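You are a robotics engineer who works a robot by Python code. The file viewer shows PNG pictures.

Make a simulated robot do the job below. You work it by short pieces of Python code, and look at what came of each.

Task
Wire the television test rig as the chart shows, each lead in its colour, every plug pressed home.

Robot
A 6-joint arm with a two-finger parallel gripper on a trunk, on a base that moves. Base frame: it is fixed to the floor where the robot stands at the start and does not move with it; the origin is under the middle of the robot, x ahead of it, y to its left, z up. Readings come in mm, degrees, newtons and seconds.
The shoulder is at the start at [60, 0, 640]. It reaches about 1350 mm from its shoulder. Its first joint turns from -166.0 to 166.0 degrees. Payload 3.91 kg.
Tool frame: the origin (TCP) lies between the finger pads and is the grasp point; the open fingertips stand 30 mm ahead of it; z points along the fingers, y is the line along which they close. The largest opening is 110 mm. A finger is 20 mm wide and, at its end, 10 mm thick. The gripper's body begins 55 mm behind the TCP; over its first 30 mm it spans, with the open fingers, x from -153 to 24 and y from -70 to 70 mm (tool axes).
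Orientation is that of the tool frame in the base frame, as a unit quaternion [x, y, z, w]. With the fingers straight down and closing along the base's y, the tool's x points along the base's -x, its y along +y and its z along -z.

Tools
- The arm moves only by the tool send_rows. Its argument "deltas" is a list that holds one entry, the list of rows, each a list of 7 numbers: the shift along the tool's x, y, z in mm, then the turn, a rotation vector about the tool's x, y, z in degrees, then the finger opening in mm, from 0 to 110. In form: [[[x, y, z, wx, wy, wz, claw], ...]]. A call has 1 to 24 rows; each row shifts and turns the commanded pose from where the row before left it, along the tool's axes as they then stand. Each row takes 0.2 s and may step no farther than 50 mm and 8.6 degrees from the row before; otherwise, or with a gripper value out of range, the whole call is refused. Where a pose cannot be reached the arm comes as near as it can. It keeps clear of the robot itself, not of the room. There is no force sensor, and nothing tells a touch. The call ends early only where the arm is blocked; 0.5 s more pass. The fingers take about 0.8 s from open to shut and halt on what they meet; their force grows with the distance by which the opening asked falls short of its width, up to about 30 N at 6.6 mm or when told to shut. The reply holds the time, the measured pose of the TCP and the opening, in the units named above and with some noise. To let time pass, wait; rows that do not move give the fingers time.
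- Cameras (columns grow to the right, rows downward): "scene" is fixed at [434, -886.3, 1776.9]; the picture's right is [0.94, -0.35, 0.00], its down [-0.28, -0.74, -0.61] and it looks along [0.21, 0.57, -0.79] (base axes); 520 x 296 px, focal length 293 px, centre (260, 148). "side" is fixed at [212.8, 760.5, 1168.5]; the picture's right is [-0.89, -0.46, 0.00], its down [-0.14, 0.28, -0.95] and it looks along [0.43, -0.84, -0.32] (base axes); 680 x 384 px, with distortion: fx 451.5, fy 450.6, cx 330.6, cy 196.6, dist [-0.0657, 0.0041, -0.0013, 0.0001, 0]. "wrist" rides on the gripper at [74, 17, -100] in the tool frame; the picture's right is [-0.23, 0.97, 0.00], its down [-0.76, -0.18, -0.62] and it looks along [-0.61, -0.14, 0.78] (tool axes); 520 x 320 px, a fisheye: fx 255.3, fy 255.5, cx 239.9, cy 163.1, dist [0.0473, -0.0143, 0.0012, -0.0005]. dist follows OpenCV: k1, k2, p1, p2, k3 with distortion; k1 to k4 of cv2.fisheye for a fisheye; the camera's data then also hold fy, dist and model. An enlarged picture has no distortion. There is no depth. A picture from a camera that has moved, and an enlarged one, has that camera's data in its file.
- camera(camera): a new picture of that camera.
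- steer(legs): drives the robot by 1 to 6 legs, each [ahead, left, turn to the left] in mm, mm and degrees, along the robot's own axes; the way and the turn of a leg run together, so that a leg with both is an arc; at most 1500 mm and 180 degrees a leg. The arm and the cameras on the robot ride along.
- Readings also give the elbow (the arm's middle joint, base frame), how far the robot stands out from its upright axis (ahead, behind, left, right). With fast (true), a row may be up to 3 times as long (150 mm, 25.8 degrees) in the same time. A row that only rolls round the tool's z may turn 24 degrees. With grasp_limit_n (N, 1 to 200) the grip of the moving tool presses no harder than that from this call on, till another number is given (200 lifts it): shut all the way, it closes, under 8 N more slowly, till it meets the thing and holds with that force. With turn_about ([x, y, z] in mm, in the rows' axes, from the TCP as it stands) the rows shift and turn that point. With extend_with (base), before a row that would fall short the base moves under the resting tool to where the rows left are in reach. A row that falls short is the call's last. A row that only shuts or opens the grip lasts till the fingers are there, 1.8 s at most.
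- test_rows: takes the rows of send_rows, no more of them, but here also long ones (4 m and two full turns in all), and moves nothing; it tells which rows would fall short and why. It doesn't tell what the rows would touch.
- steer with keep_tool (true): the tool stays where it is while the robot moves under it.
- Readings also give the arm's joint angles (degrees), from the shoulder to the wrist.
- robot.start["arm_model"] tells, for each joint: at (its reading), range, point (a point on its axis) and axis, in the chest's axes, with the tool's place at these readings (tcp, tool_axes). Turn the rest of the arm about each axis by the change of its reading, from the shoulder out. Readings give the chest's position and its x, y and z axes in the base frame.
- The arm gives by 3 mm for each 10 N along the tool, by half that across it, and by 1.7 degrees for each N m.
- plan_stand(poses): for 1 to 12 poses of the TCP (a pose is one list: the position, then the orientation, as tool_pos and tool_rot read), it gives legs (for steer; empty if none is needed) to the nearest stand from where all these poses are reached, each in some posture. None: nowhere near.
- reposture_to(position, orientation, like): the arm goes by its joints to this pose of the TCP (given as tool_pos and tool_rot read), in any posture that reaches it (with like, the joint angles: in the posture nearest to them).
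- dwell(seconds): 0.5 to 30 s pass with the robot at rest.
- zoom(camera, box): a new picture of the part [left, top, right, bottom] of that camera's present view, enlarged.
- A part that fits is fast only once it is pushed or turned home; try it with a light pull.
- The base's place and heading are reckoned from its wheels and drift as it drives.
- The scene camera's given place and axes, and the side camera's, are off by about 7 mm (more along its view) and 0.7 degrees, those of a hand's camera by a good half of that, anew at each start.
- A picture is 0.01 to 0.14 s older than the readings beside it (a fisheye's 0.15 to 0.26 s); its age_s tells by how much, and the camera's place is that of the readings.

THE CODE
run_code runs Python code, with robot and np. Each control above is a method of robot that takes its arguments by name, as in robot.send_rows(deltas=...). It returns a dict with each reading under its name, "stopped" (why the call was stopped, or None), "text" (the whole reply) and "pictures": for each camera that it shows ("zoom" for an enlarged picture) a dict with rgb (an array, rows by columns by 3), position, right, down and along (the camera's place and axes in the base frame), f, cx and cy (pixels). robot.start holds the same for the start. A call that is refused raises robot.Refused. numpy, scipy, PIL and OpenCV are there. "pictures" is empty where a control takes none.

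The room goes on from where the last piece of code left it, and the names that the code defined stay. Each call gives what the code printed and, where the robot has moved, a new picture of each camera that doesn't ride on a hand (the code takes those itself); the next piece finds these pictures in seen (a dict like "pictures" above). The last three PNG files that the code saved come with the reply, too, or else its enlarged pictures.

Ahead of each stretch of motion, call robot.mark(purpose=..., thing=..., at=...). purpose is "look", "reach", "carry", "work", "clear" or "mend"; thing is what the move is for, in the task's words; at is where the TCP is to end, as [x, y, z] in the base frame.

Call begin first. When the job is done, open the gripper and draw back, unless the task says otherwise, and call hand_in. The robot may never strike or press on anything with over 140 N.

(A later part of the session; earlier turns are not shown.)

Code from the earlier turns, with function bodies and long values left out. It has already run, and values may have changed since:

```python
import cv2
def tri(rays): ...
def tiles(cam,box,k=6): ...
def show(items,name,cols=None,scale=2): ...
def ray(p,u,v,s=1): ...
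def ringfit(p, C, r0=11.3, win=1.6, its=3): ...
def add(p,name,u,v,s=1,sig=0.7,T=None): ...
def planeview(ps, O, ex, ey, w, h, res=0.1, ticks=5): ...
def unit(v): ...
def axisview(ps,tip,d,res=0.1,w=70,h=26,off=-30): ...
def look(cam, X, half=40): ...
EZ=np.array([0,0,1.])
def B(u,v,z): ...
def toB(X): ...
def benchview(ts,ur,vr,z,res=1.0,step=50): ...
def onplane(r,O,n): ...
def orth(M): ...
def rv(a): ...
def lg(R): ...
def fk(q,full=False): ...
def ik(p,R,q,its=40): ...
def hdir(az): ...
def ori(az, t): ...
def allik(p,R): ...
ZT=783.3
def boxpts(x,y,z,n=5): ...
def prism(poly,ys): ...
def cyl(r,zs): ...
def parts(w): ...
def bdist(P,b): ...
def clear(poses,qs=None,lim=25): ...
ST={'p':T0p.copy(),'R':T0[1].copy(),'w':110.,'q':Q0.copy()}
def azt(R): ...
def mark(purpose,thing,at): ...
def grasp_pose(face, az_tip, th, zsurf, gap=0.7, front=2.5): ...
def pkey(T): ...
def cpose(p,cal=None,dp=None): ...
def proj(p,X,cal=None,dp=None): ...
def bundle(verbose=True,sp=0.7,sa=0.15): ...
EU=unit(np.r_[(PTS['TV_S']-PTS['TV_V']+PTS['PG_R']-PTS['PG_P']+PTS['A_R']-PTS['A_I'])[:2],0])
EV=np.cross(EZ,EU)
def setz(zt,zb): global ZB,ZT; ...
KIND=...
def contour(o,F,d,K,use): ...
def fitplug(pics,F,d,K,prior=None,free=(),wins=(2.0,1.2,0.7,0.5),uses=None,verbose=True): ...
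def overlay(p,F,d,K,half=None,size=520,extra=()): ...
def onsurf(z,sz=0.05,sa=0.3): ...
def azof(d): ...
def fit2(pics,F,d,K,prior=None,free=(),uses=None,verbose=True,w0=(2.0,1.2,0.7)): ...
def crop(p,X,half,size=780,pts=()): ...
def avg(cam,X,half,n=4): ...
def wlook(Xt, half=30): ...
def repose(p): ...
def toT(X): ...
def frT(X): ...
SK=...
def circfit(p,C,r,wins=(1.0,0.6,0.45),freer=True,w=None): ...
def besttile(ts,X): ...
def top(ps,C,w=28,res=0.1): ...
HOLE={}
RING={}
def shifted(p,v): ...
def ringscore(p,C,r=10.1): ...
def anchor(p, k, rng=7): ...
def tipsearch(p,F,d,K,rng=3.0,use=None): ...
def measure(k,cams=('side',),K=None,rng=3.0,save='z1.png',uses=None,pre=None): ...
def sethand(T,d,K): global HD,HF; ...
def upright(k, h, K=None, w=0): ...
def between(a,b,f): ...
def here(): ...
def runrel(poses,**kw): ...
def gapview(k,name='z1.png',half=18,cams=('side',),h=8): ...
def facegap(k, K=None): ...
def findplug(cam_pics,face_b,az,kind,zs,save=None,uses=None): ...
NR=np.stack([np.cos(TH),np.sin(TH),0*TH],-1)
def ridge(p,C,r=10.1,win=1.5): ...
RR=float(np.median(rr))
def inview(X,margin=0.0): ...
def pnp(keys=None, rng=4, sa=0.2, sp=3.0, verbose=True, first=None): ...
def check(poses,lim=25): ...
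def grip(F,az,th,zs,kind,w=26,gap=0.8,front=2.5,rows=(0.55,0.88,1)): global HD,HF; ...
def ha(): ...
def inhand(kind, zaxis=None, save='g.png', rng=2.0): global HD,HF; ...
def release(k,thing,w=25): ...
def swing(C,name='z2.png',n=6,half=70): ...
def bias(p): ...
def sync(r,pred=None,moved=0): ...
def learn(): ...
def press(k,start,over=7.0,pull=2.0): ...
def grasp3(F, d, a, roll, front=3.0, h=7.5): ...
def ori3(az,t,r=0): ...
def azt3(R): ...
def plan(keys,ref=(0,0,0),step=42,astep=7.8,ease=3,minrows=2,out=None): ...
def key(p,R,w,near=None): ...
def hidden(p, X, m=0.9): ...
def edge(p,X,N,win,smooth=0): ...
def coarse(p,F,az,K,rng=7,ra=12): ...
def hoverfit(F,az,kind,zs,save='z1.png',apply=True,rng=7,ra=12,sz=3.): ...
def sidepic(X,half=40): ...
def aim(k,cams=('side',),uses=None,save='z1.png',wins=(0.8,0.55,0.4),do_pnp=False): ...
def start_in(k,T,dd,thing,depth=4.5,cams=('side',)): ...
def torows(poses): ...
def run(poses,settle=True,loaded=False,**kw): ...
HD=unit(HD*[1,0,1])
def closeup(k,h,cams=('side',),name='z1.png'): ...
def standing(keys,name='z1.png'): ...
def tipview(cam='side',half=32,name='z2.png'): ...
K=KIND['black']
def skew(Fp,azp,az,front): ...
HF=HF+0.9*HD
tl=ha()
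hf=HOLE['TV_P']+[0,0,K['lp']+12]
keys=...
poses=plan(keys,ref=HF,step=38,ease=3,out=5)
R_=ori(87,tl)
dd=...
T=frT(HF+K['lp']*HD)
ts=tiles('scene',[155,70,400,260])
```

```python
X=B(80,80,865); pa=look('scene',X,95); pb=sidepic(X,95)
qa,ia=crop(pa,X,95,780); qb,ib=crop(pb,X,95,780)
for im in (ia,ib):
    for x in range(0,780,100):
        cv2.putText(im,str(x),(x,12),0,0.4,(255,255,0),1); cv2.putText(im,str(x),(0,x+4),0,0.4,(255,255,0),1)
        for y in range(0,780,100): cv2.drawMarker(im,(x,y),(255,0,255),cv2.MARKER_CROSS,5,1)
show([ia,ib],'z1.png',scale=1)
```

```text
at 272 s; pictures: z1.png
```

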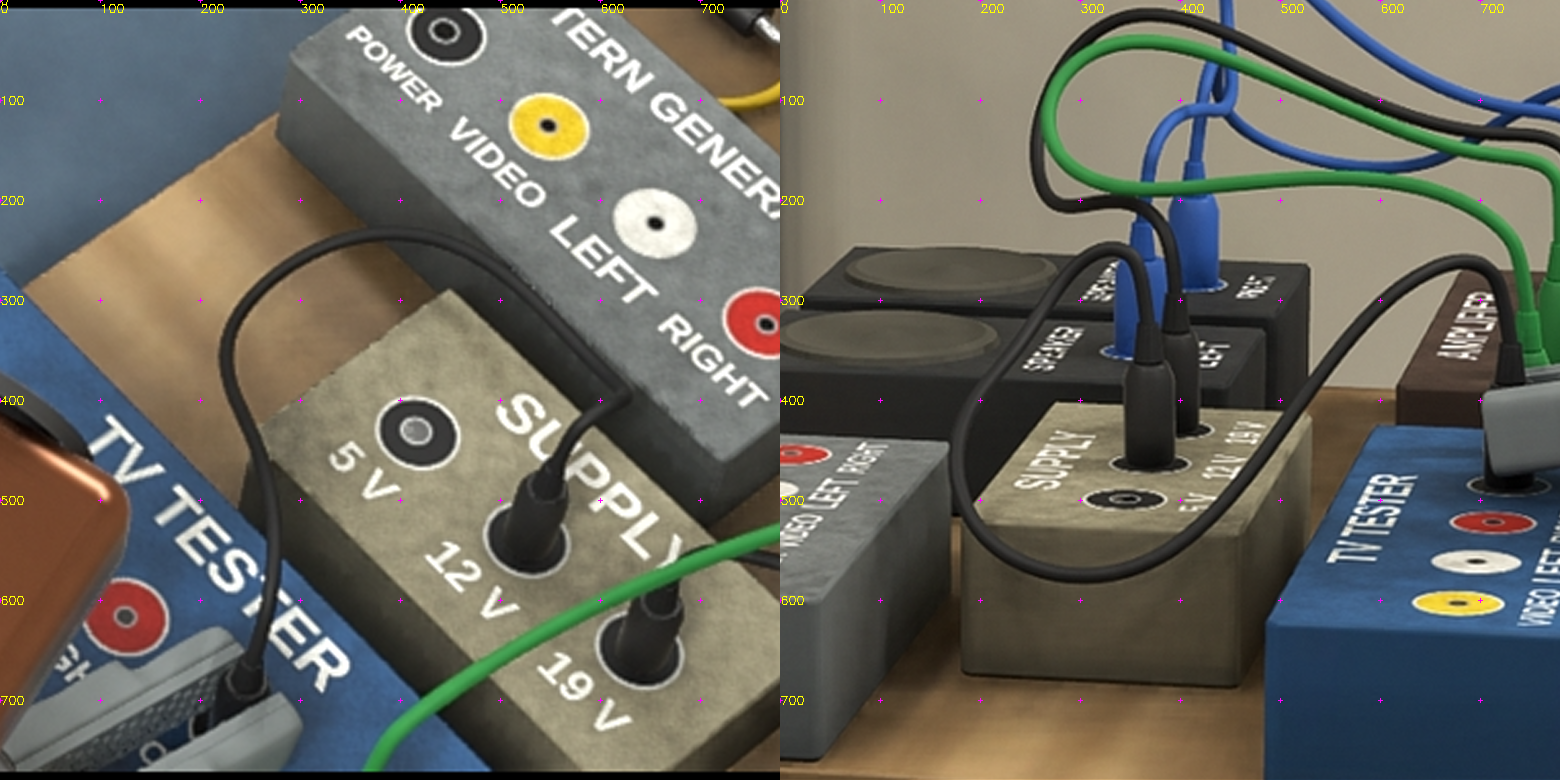

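```python
from scipy.interpolate import splprep,splev
def dens(P,n=400):
    t,u=splprep(np.array(P,float).T,s=0,k=2); return np.array(splev(np.linspace(0,1,n),t)).T
def cable3d(qa,A,qb,Bp,n=300):
    A=dens(A,n);Bp=dens(Bp,n); ra=[ray(qa,*a) for a in A]; rb=[ray(qb,*b) for b in Bp]
    oa,ob=ra[0][0],rb[0][0]; Da=np.array([r[1] for r in ra]);Db=np.array([r[1] for r in rb])
    Nn=np.cross(Da[:,None],Db[None]); C=abs(Nn@(ob-oa))/np.linalg.norm(Nn,axis=2)
    D=np.full((n+1,n+1),1e9);D[0,0]=0
    for i in range(n):
        for j in range(n): D[i+1,j+1]=C[i,j]+min(D[i,j]-0.2,D[i,j+1],D[i+1,j])
    i=j=n;path=[]
    while i>0 and j>0:
        path.append((i-1,j-1)); k=np.argmin([D[i-1,j-1]-0.2,D[i-1,j],D[i,j-1]]); i,j=[(i-1,j-1),(i-1,j),(i,j-1)][k]
    return np.array([toB(tri([ra[i],rb[j]])[0]) for i,j in path[::-1]])
A=[(552,465),(575,428),(622,400),(590,360),(530,290),(470,248),(400,233),(320,246),(255,290),(226,355),(245,425),(270,500),(273,570),(265,630),(250,665)]
Bp=[(368,320),(360,270),(335,246),(295,265),(250,325),(200,395),(178,460),(195,525),(245,565),(310,577),(390,550),(470,475),(550,370),(620,290),(680,260),(720,285),(730,345)]
C2=cable3d(qa,A,qb,Bp); print(np.round(C2[::14]))
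```

```text
[[122.  92. 873.]
 [122.  95. 886.]
 [125. 105. 890.]
 [117. 114. 883.]
 [105. 119. 875.]
 [ 93. 125. 866.]
 [ 82. 127. 863.]
 [ 72. 125. 866.]
 [ 60. 126. 861.]
 [ 48. 126. 851.]
 [ 38. 122. 843.]
 [ 30. 115. 838.]
 [ 26. 106. 834.]
 [ 25.  95. 832.]
 [ 28.  82. 833.]
 [ 35.  71. 837.]
 [ 43.  63. 844.]
 [ 52.  55. 852.]
 [ 62.  49. 861.]
 [ 70.  42. 870.]
 [ 78.  35. 879.]
 [ 89.  28. 887.]
 [100.  18. 894.]
 [108.  11. 893.]
 [114.   5. 888.]
 [116.   0. 877.]]
at 272 s; pictures: none, as the robot has not moved
```

```python
X=B(12,329,ZT+7)
pics=[look('scene',X,40),sidepic(X,40)]
F3_,d3_=findplug(pics,(24,329),3,'black',ZT,save='z1.png')
ts=[look('scene',B(0,310,ZT+5),60)]
show([benchview(ts,(-60,70),(260,380),ZT+3,res=0.15,step=10)],'z2.png',scale=1)
th=27; zs=ZT; pg,Rg=grasp_pose(F3_,azof(d3_),th,zs,gap=0.6,front=3.5); print(clear([(pg,Rg,20)],None,30))
```

```text
fit: n 78 median 0.47 sd [0.3  0.26 0.3  1.7  0.47] {}
plug at [ 25.93 327.83 787.01] az 9.3 pitch -3.1
{('tips', 'table'): (0.6, 0), ('tips', 'tray'): (3.1, 0), ('fing', 'table'): (23.7, 0), ('fing', 'tray'): (12.2, 0), ('orange', 'table'): (20.3, 0)}
at 272 s; pictures: z1.png, z2.png
```

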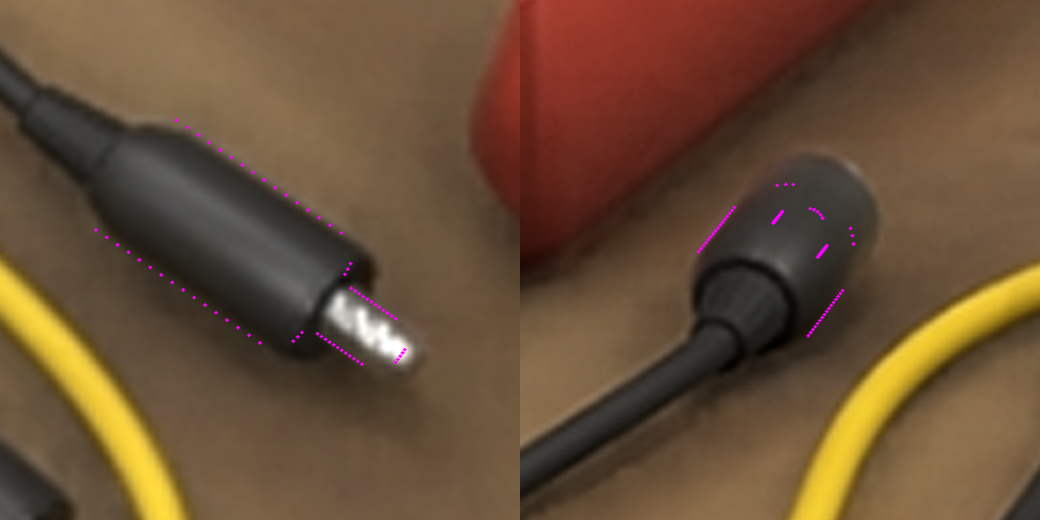

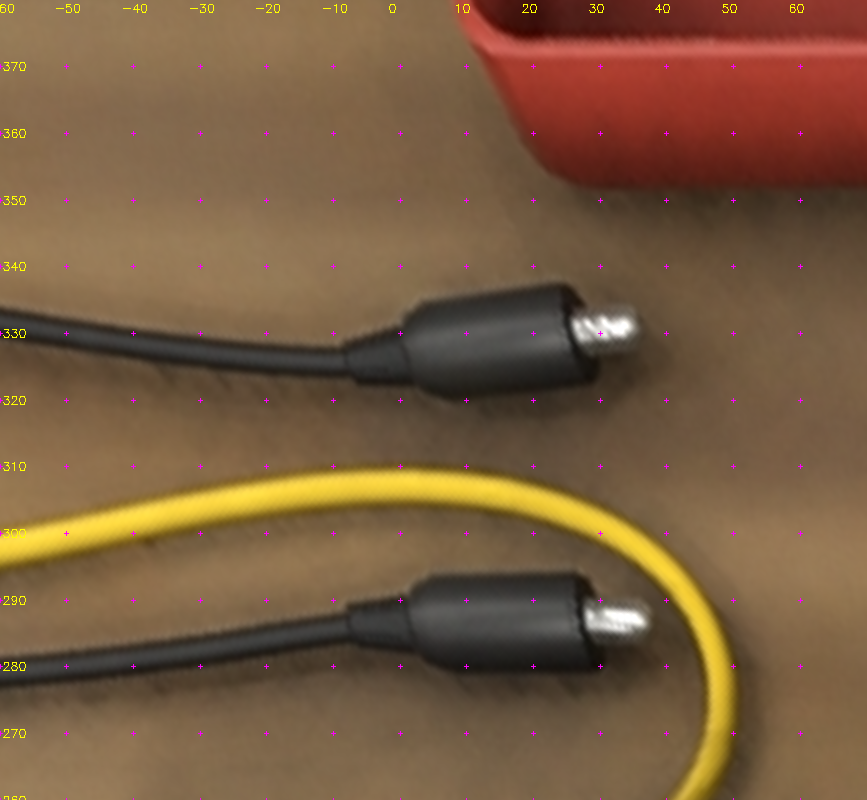

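```python
zs=ZT; F=B(28,328,zs+6.39); az=7.5; th=27; front=3.5
pg,Rg=grasp_pose(F,az,th,zs,gap=0.6,front=front)
k0=release('TV_P','black lead (TV tester power)',w=21)
keys=[k0,(B(75,-70,950),90,64,23),(B(-15,40,1005),115,30,24),(B(-30,220,960),160,-10,24),(pg+[0,0,75]-22*hdir(az),183,-24,24),(pg+[0,0,28]-8*hdir(az),az+180,-th,24)]
poses=plan(keys,ease=3,out=4)
if check(poses):
    mark('reach','black lead (pattern generator power to supply 5 V)',pg)
    r=run(poses)
    F,az=hoverfit(F,az,'black',zs,apply=False,sz=0.4)
    tipview()
```

```text
t 273.4 read-plan [-0.62 -0.58  1.85] [ 0.15 -0.23 -0.14] width 20.8 q [  50.9   19.2  107.    96.6   63.3 -125.2]
rows 24 max step 40.3 7.5 | q min [  12.    9.   60.  -24.   62. -125.] max [ 53.  35. 107.  96.  88. -83.] end [  13.   35.   67.  -24.   63. -118.] dq [ 3.  3.  4. 11.  6.  9.] 
near: {('tips', 'TV'): (12.1, 0), ('tips', 'plug TV_S'): (10.1, 0), ('tips', 'plug TV_P'): (3.1, 0), ('fing', 'TV'): (15.4, 0), ('cam', 'table'): (21.2, 0), ('tips', 'tray'): (6.5, 23)}
t 279.2 read-plan [-0.91  0.35  2.68] [ 0.21  0.16 -0.17] width 23.9 q [  12.7   35.1   66.7  -23.9   63.1 -118.7]
fit: n 45 median 0.54 sd [0.04 0.1  0.38 0.67 0.95] {}
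plug at [ 28.35 327.96 786.51] az 4.9 pitch -0.6 hand is higher than thought by 1.26
at 279 s; pictures: scene, side, z1.png, z2.png
```

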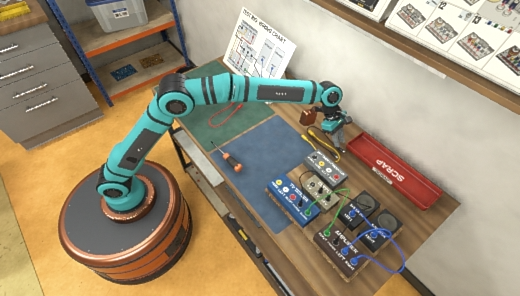

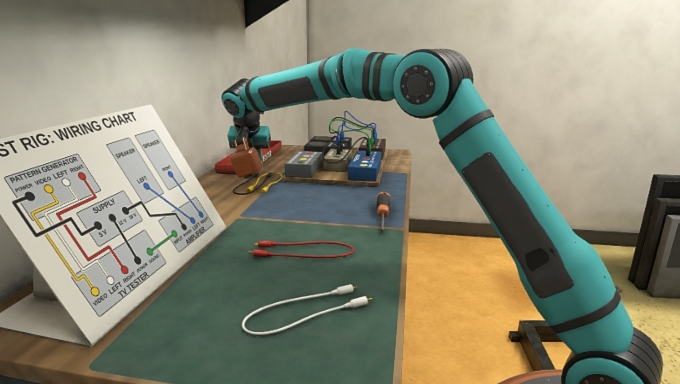

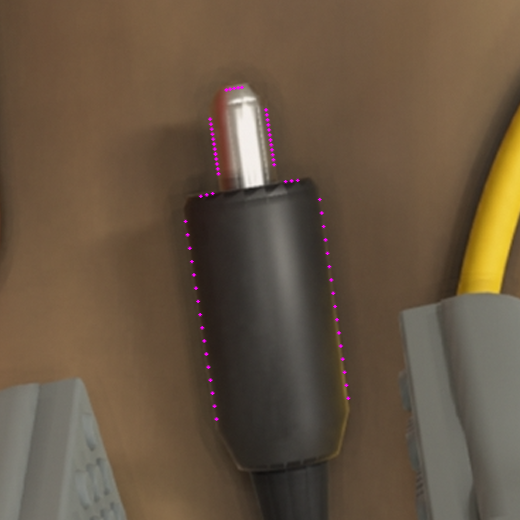

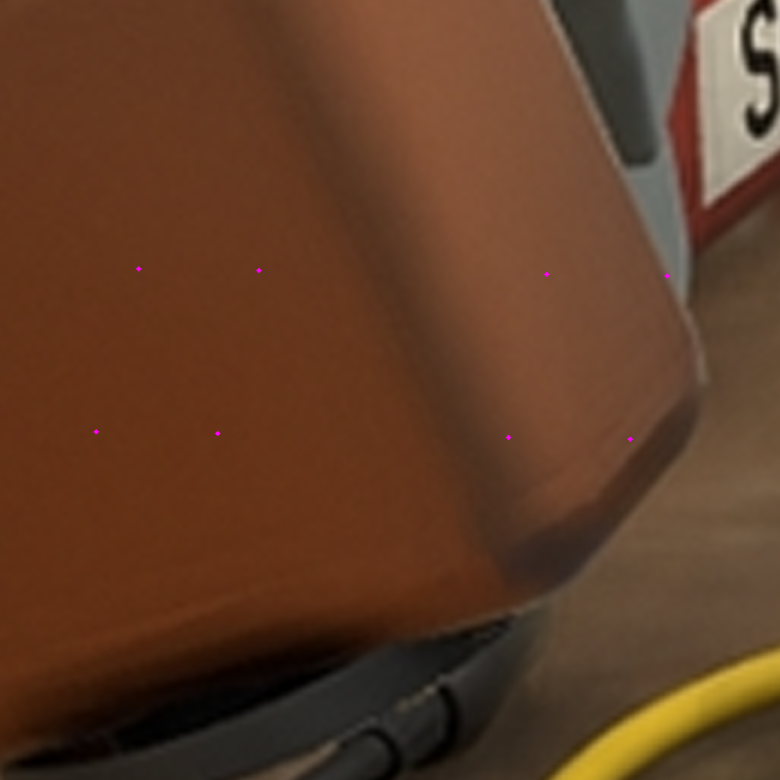

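```python
for i in range(2): F1_,az1=hoverfit(F,az,'black',zs,apply=False,sz=3,rng=2,ra=4)
tipview('scene')
w=wlook(toT(F-10*hdir(az)),45); show([benchview([w],(-20,60),(290,365),ZT+2.2,res=0.12,step=10)],'z3.png',scale=1)
```

```text
fit: n 45 median 0.56 sd [0.04 0.1  0.41 0.65 0.93] {}
plug at [ 28.33 328.12 785.28] az 5.1 pitch -1.5 hand is higher than thought by 2.33
fit: n 45 median 0.53 sd [0.04 0.1  0.39 0.65 0.92] {}
plug at [ 28.37 328.17 785.03] az 5.2 pitch -1.1 hand is higher than thought by 2.65
at 279 s; pictures: z1.png, z2.png, z3.png
```

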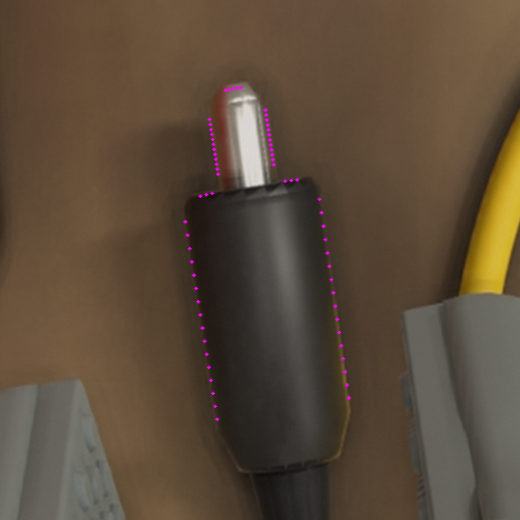

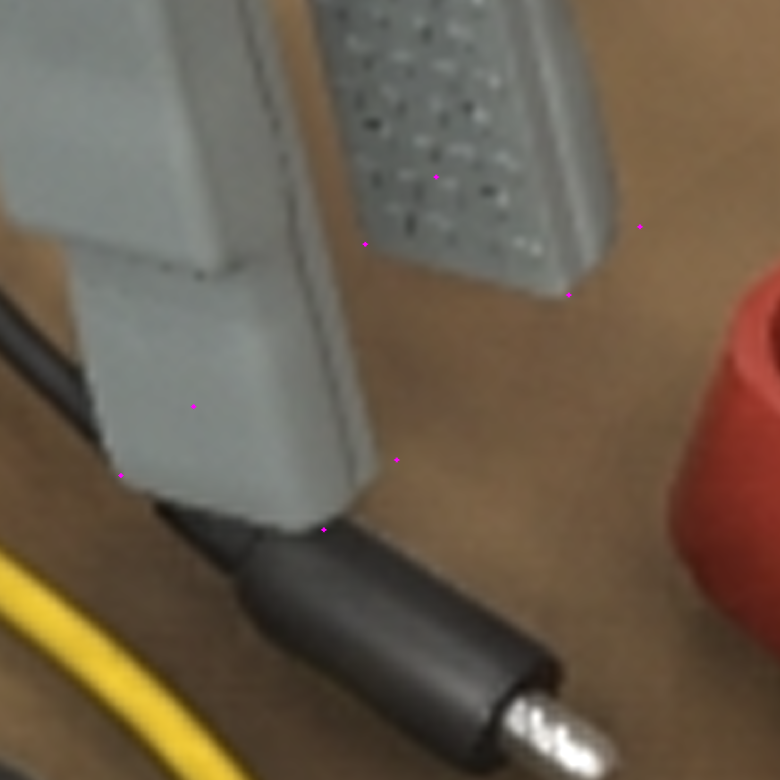

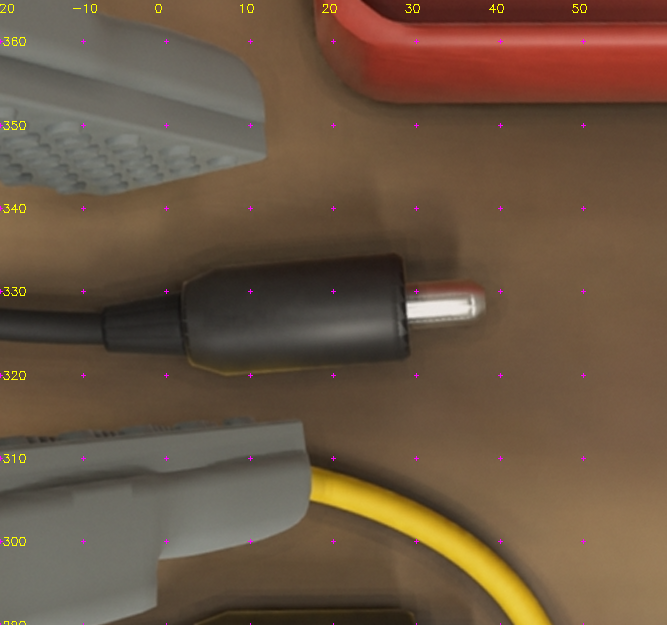

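```python
ST['p']=ST['p']+[0,0,0.7]
az=5.3; F0=B(28.8,328.1,zs+6.39); n=hdir(az+90); s=3.2; F=F0+s*n
pg,Rg=grasp_pose(F,az,th,zs,gap=0.7,front=front)
poses=[(pg+[0,0,17]-3*hdir(az)-s*n,Rg,17),(pg+[0,0,8.5]-(s-0.5)*n,Rg,17),(pg+[0,0,4.4]-0.6*n,Rg,17),(pg+[0,0,1.5],Rg,17),(pg,Rg,17),(pg,Rg,0)]
if check(poses,8):
    r=runrel(poses); HF=toT(F); HF[1]=0; HD=ST['R'].T@hdir(az); print(HF,ha())
    inhand('black',zs+6.39); tipview('scene')
```

```text
rows 6 max step 15.7 2.1 | q min [  13.   36.   67.  -25.   62. -116.] max [  13.   37.   67.  -25.   63. -116.] end [  13.   37.   67.  -25.   62. -116.] dq [0. 1. 0. 1. 1. 2.] 
near: {('tips', 'tray'): (0.6, 3), ('tips', 'table'): (0.7, 4), ('fing', 'tray'): (7.6, 3)}
t 281.5 read-plan [-0.7  -0.93  0.06] [ 0.25 -0.2   0.31] width 11.0 q [  12.9   36.7   67.2  -24.6   61.5 -116.3]
[11.58  0.   34.61] 63.0
  in hand [11.07  0.   34.35] rim [-0.57 -0.66 -0.97 -0.56 -0.49 -0.47]
at 282 s; pictures: scene, side, g.png, z2.png
```

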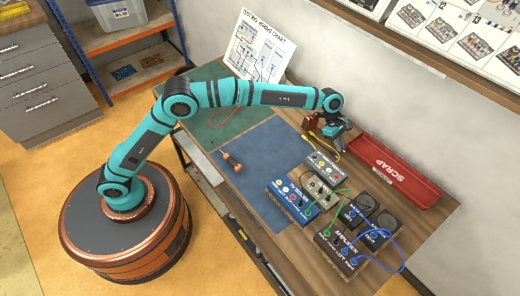

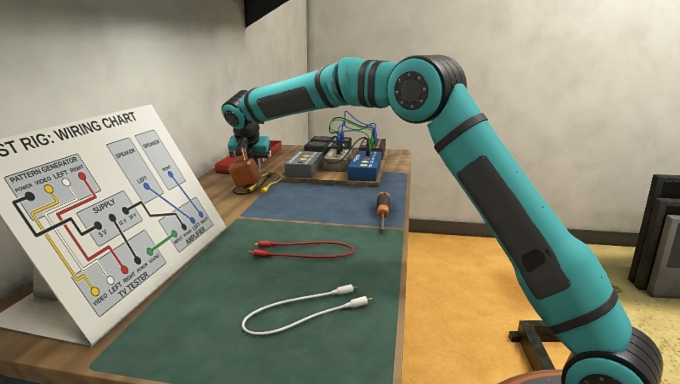

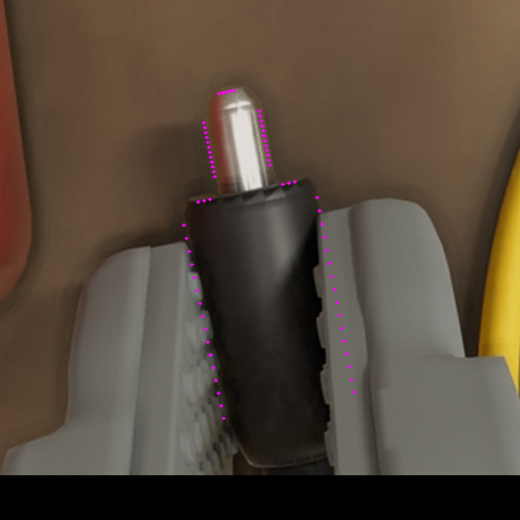

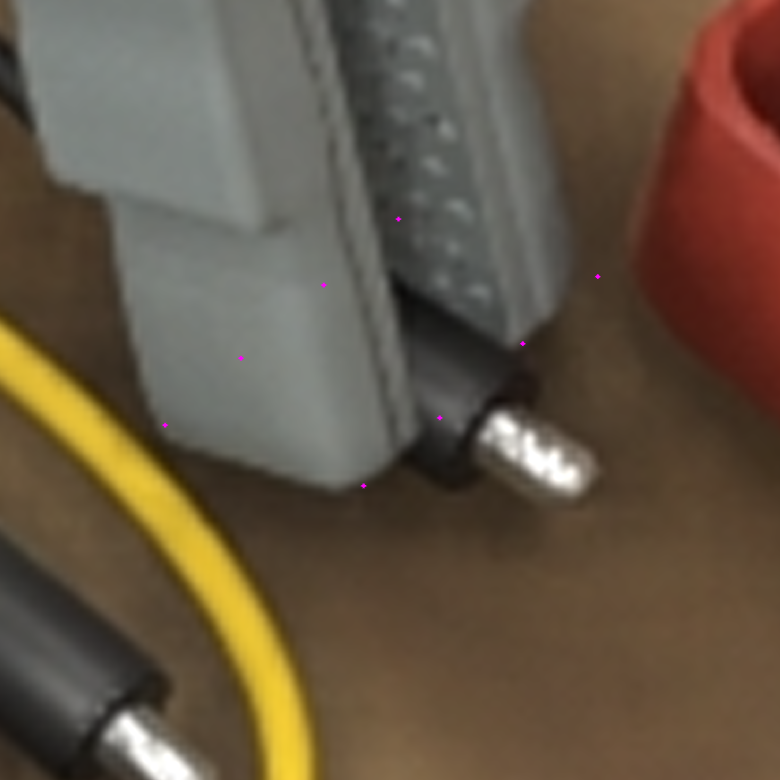

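```python
K=KIND['black']; tl=ha()
keys=[(B(22,330,825),185,-25,0),(B(-45,322,900),168,-5,0),(B(-100,288,985),137,25,0),(B(-85,243,1072),103,50,0),(B(-85,215,1132),88,60,0),(B(-195,160,1137),76,tl,0),(B(-315,111,1134),72,tl,0)]
poses=plan(keys,ref=HF,ease=3,out=7)
if check(poses):
    mark('carry','black lead (pattern generator power)',HOLE['PG_P']+[0,0,25]-ori(72,tl)@HF)
    r=run(poses)
    swing(B(-302,151,870),n=6,half=80)
```

```text
rows 28 max step 42.0 7.8 | q min [   7.  -15.   47.  -24.   26. -119.] max [ 26.  38. 106.  49.  96. -14.] end [  7. -15. 106.  12.  26. -14.] dq [3. 5. 6. 6. 8. 7.] 
near: {('tips', 'table'): (14.6, 0), ('tips', 'tray'): (9.4, 0), ('fing', 'tray'): (11.8, 0), ('orange', 'shelf'): (19.6, 16)}
t 289.1 read-plan [-1.77  0.83 -1.28] [-0.22 -0.23  0.48] width 11.0 q [  6.3 -14.7 106.9  11.7  24.9 -13.4]
at 291 s; pictures: scene, side, z2.png
```

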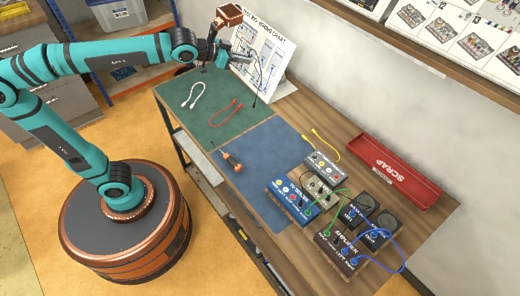

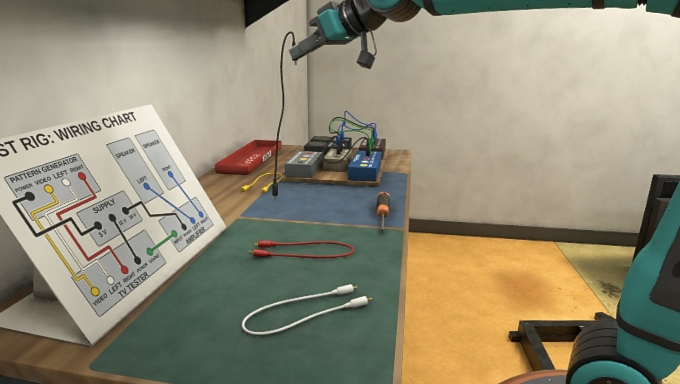

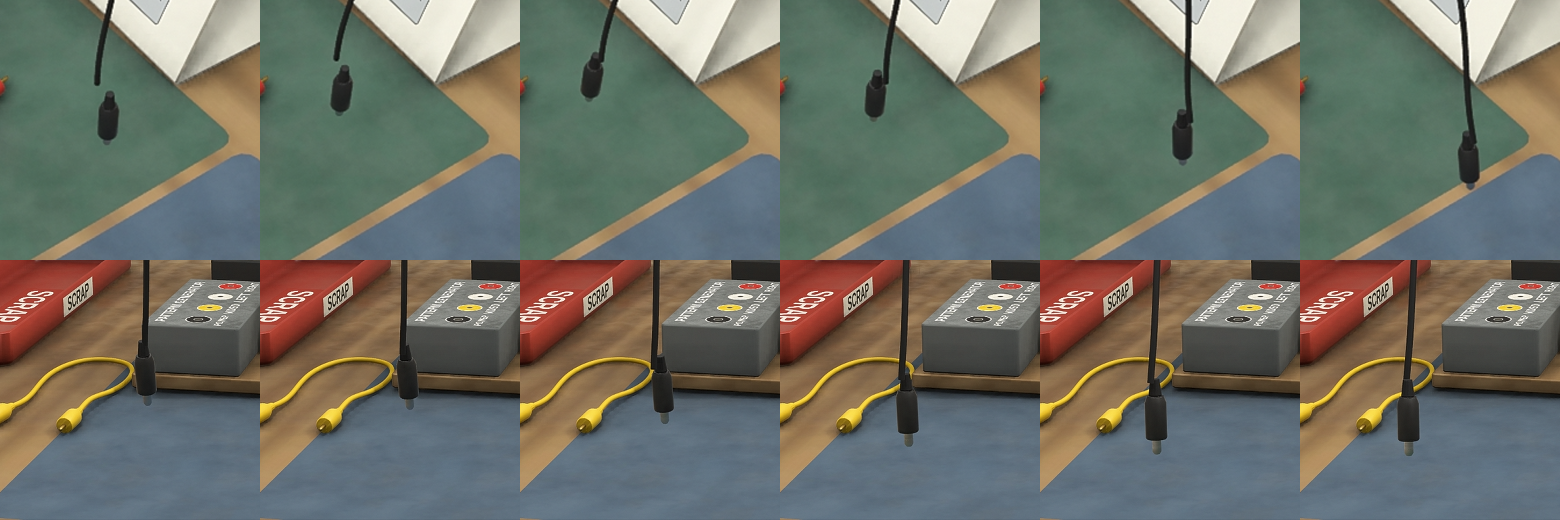

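```python
hf=HOLE['PG_P']+[0,0,K['lp']+16]
keys=[(B(-291,117,1083),72,tl,0),(B(-160,147,992),72,tl,0),(B(-42,174,905),72,tl,0),(hf,72,tl,0)]
poses=plan(keys,ref=HF,step=36,ease=3,out=5)
R_=ori(72,tl); print(clear([(HOLE['PG_P']-R_@HF,R_,22)],None,20))
if check(poses):
    robot.dwell(seconds=3.0)
    r=run(poses)
    pnp(first='PG_P',rng=5)
    T,dd=aim('PG_P')
    ts=tiles('scene',[235,100,380,225]); show([benchview(ts,(-300,200),(0,380),ZT+6,res=0.5)],'z2.png',scale=1)
```

```text
{('tips', 'PG'): (2.9, 0), ('fing', 'PG'): (13.4, 0)}
rows 15 max step 35.9 0.2 | q min [   7.  -15.  106.   13.   18. -102.] max [ 29.  14. 112.  89.  24. -15.] end [  29.   14.  106.   89.   24. -102.] dq [ 3.  3.  2. 10.  2. 11.] 
near: {}
t 302.1 read-plan [ 1.84 -3.   -0.35] [ 0.03  0.24 -0.38] width 11.0 q [  28.8   13.3  105.6   88.    24.  -101. ]
  pnp {'PG_P': 72, 'S5': 72, 'PG_V': 71, 'PG_R': 44} res 0.19 shift [ 0.18 -1.43 -0.33] turn [-0.22  0.07 -0.16] sd [0.1  0.04 0.02 0.01 0.01 0.05]
fit: n 82 median 0.44 sd [0.09 0.03 0.04 0.53 0.36] {}
  predicted tip-hole [ 1.79 -4.19 15.2 ] | fitted [ 1.57 -4.97 14.7 ] tilt [ 0.4  -0.08]
at 302 s; pictures: scene, side, z1.png, z2.png
```

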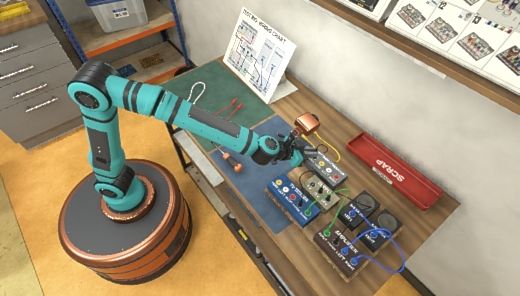

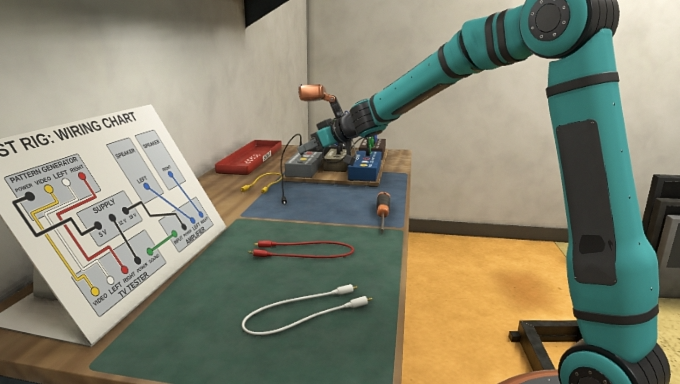

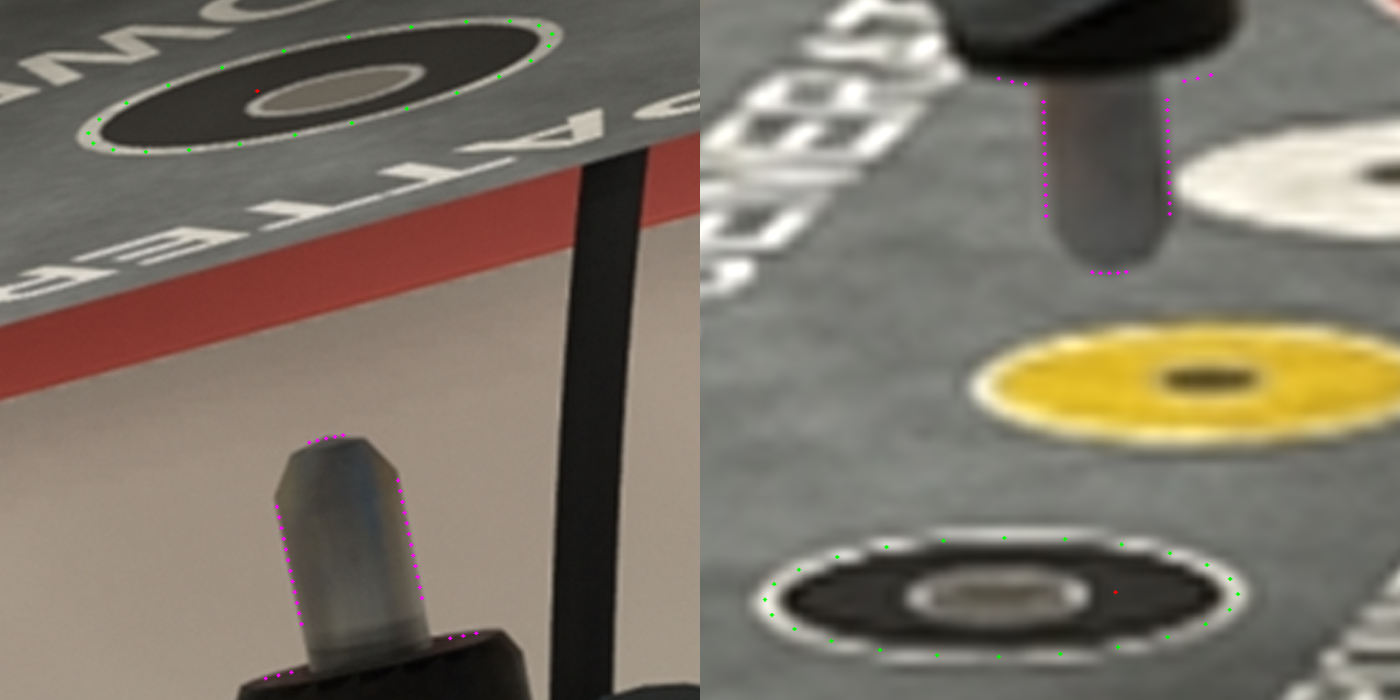

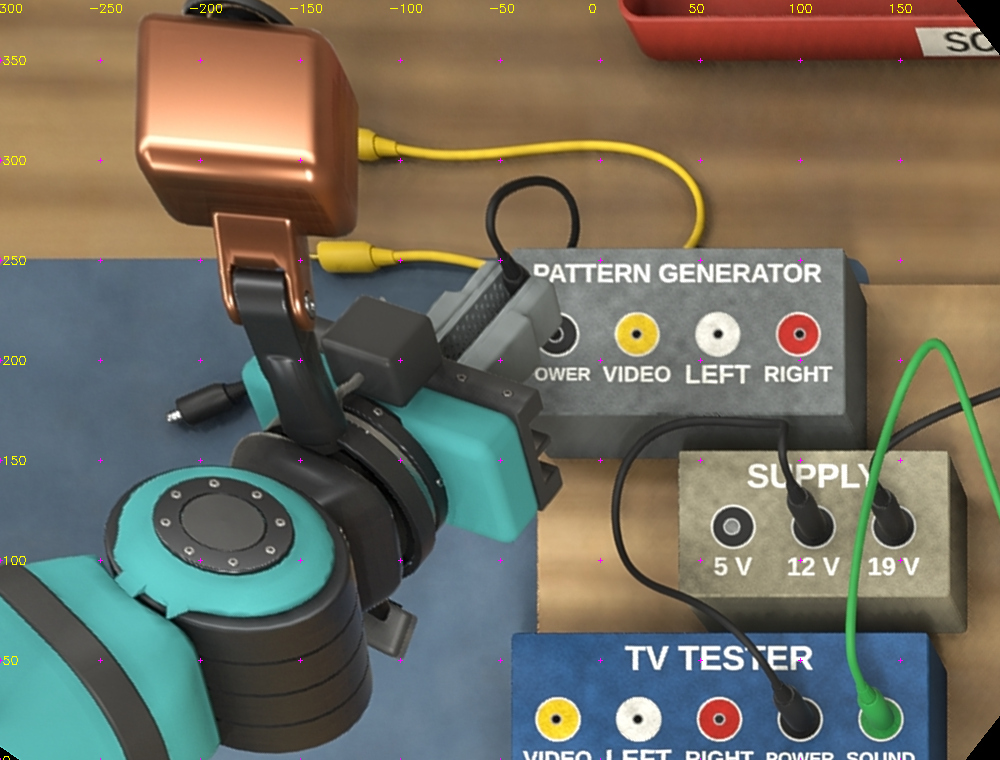

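```python
learn(); sethand(T,dd,K); k='PG_P'
mark('work','black lead (pattern generator power)',upright(k,-K['lp'])[0])
r=runrel([upright(k,h) for h in (9,4.5,2.5)])
closeup(k,2.5)
```

```text
bias [ 2.9  1.8 -1.2]
t 303.5 read-plan [-1.36  1.35  0.7 ] [ 0.11 -0.37 -0.07] width 11.0 q [  28.5   14.   106.    90.8   24.  -103.3]
at 304 s; pictures: scene, side, z1.png
```

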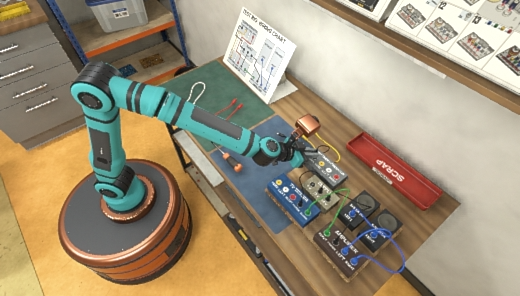

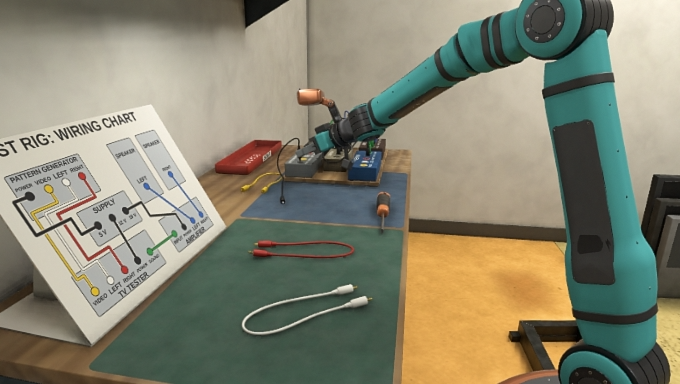

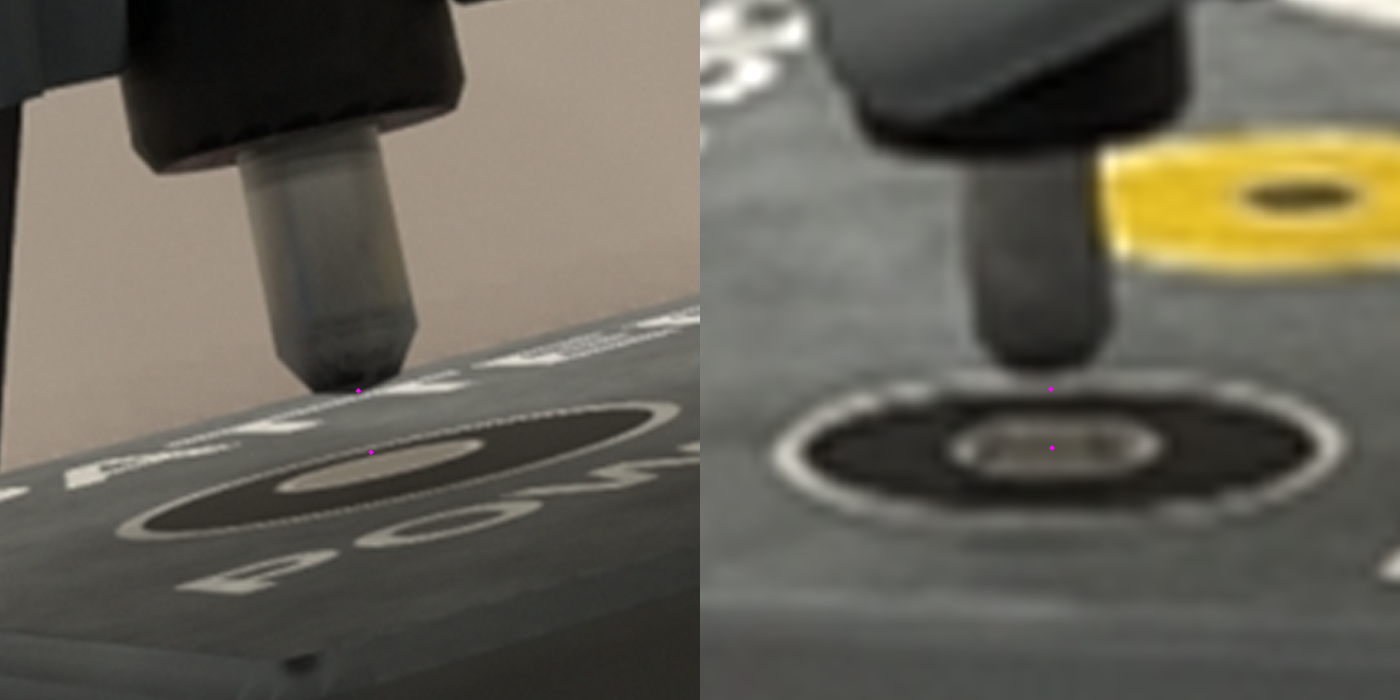

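```python
ST['p']=ST['p']+[0,0,0.6]+0.25*EV
def press2(k,over=6.5,pull=2.0,first=(0.5,-2.0,-5.0)):
    lp=KIND[SK[k]]['lp']
    r=runrel([upright(k,h) for h in list(first)+[-lp,-lp-over*0.55,-lp-over,-lp-over]],settle=False)
    r=runrel([upright(k,h) for h in (-lp-2.5,-lp+pull)]); return r
r=press2(k)
gapview(k,half=14,h=5)
ts=tiles('scene',[235,100,380,225]); show([benchview(ts,(-300,200),(0,380),ZT+6,res=0.5)],'z2.png',scale=1)
X=B(-120,210,830); show([crop(sidepic(X,90),X,90,700)[1]],'z3.png',scale=1)
```

```text
t 305.1 read-plan [-1.09 -0.12  5.63] [ 0.04 -1.26 -0.  ] width 11.0 q [  28.5   14.6  107.    96.5   24.3 -109.3]
t 306.3 read-plan [-0.69  0.97 -1.64] [-0.06 -0.19 -0.19] width 11.0 q [  28.4   14.5  106.6   92.9   23.7 -105.7]
at 306 s; pictures: scene, side, z1.png, z2.png, z3.png
```

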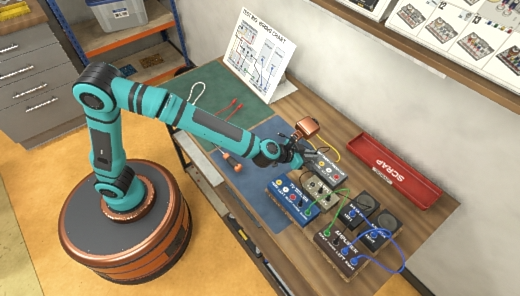

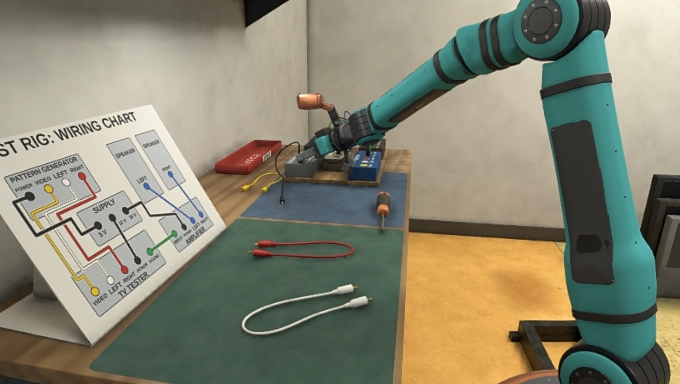

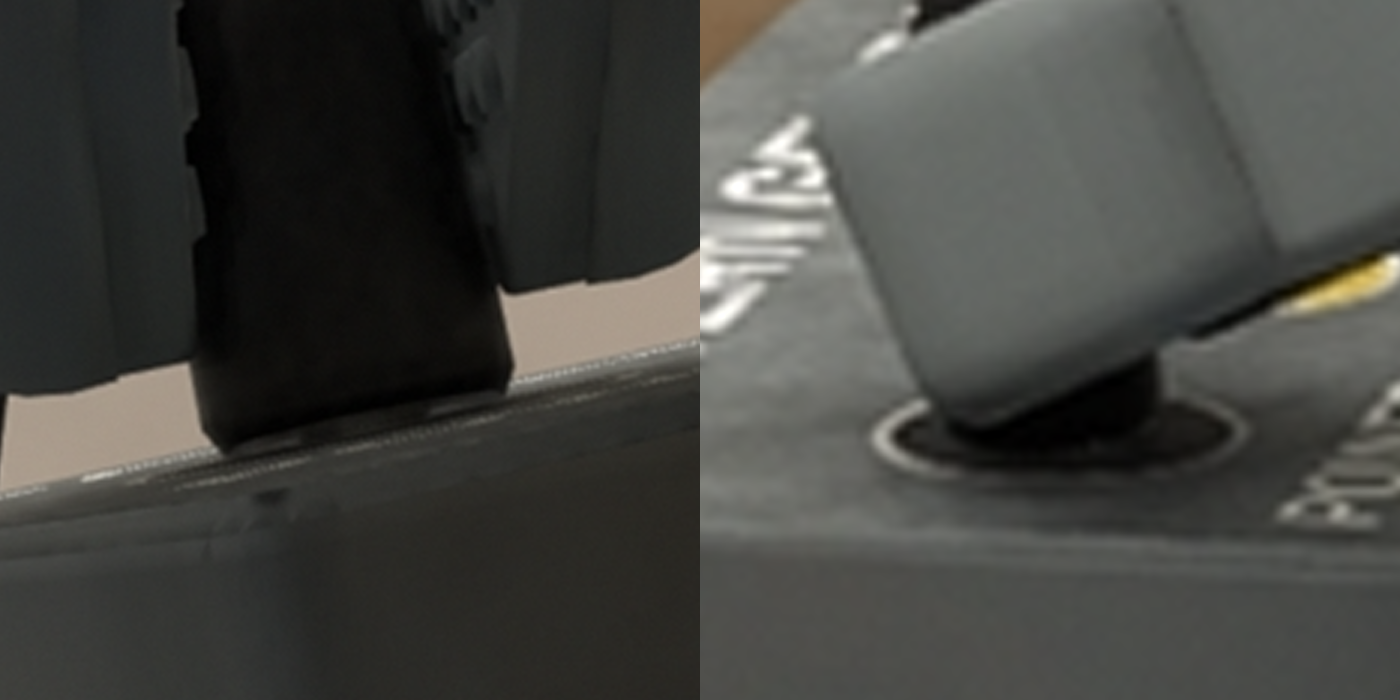

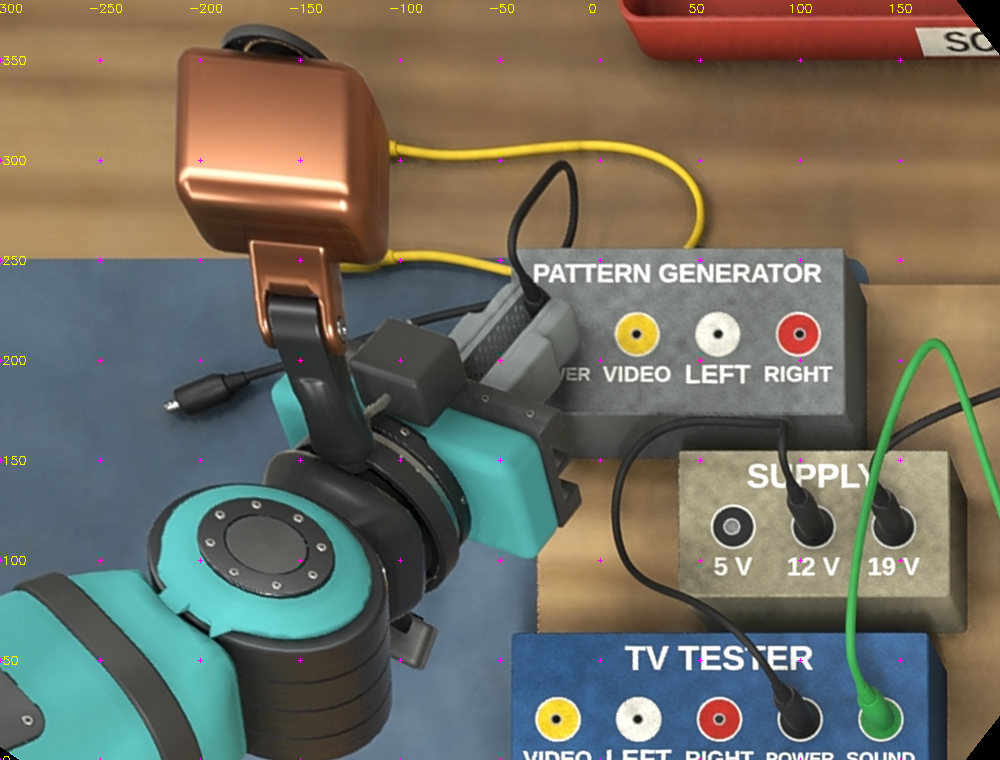

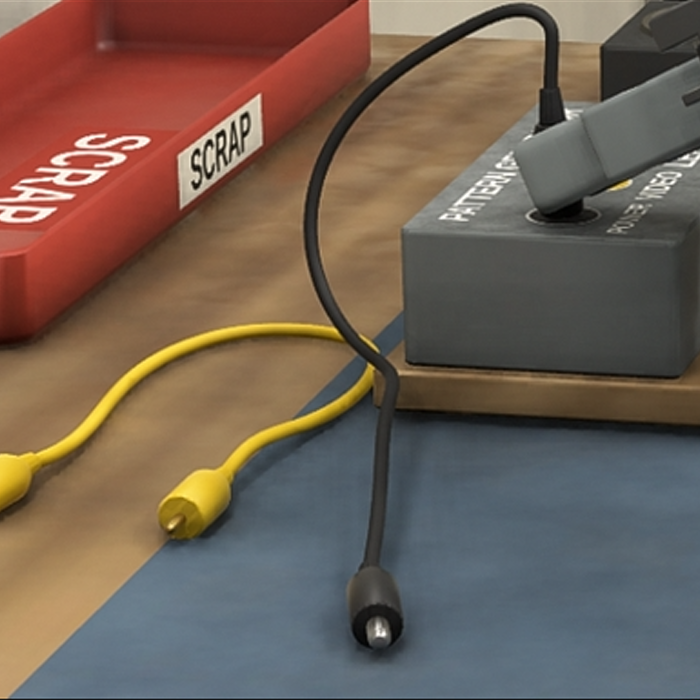

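```python
c=HOLE[k]+[0,0,1]; w=wlook(toT(c),25)
im=np.rot90(crop(w,c,9,780)[1],2).astype(float); im=np.clip(255*(im/255)**0.55,0,255)
show([im],'z1.png',scale=1)
X=B(-200,182,ZT+7); pics=[look('scene',X,40),sidepic(X,40)]
Fp,d_=findplug(pics,(-210,178),201,'black',ZT+0.2,save='z2.png')
```

```text
fit: n 83 median 0.91 sd [0.16 0.2  0.13 0.4  0.47] {}
plug at [-208.59  178.3   787.82] az -159.8 pitch -2.7
at 306 s; pictures: z1.png, z2.png
```

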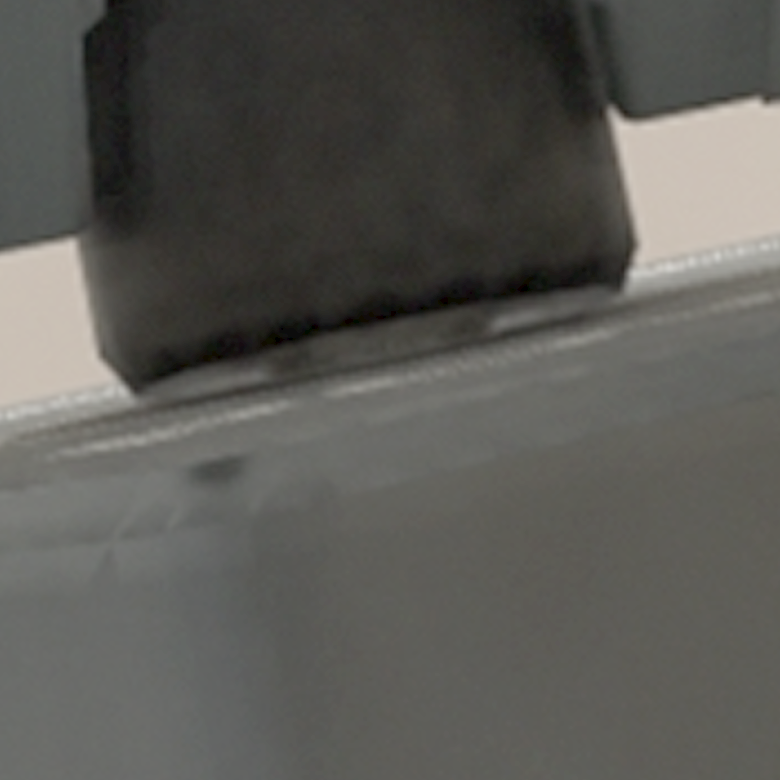

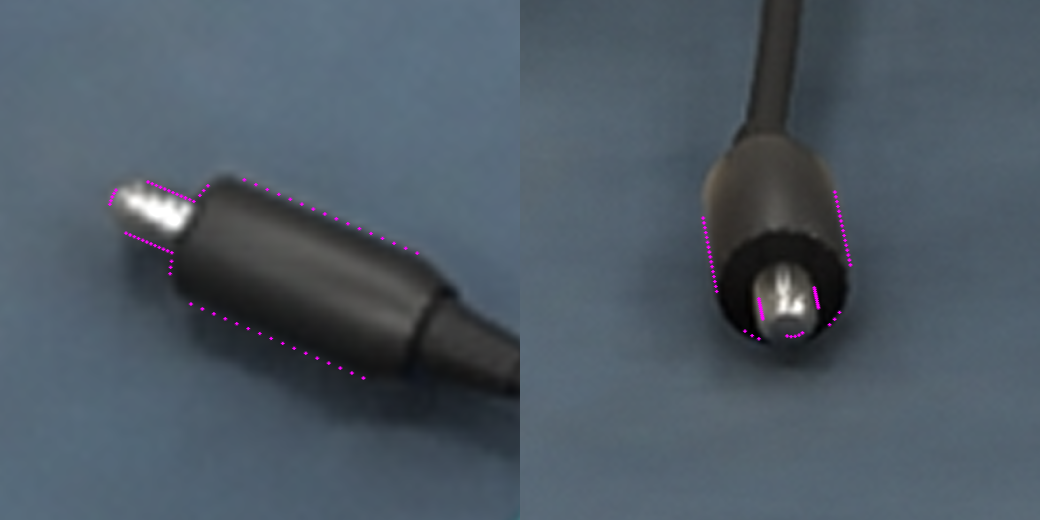

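```python
def axisover(k,cams=('side','scene'),name='z1.png',half=26):
    c=HOLE[k]+[0,0,18]; K_=KIND[SK[k]]; ims=[]
    for cam in cams:
        p=sidepic(c,40) if cam=='side' else look(cam,c,40); o,_=cpose(p); n=unit(np.cross(EZ,c-o))
        pts=[HOLE[k]+[0,0,h] for h in (0,26,36)]+[HOLE[k]+[0,0,h]+s*K_['rb']*n for h in (1,10,20) for s in(-1,1)]+list(RING[k]+RR*NR[::9])
        ims.append(crop(p,c,half,min(780,1560//len(cams)),pts)[1])
    show(ims,name,scale=1)
axisover('PG_P'); axisover('S12',name='z2.png')
```

```text
at 306 s; pictures: z1.png, z2.png
```

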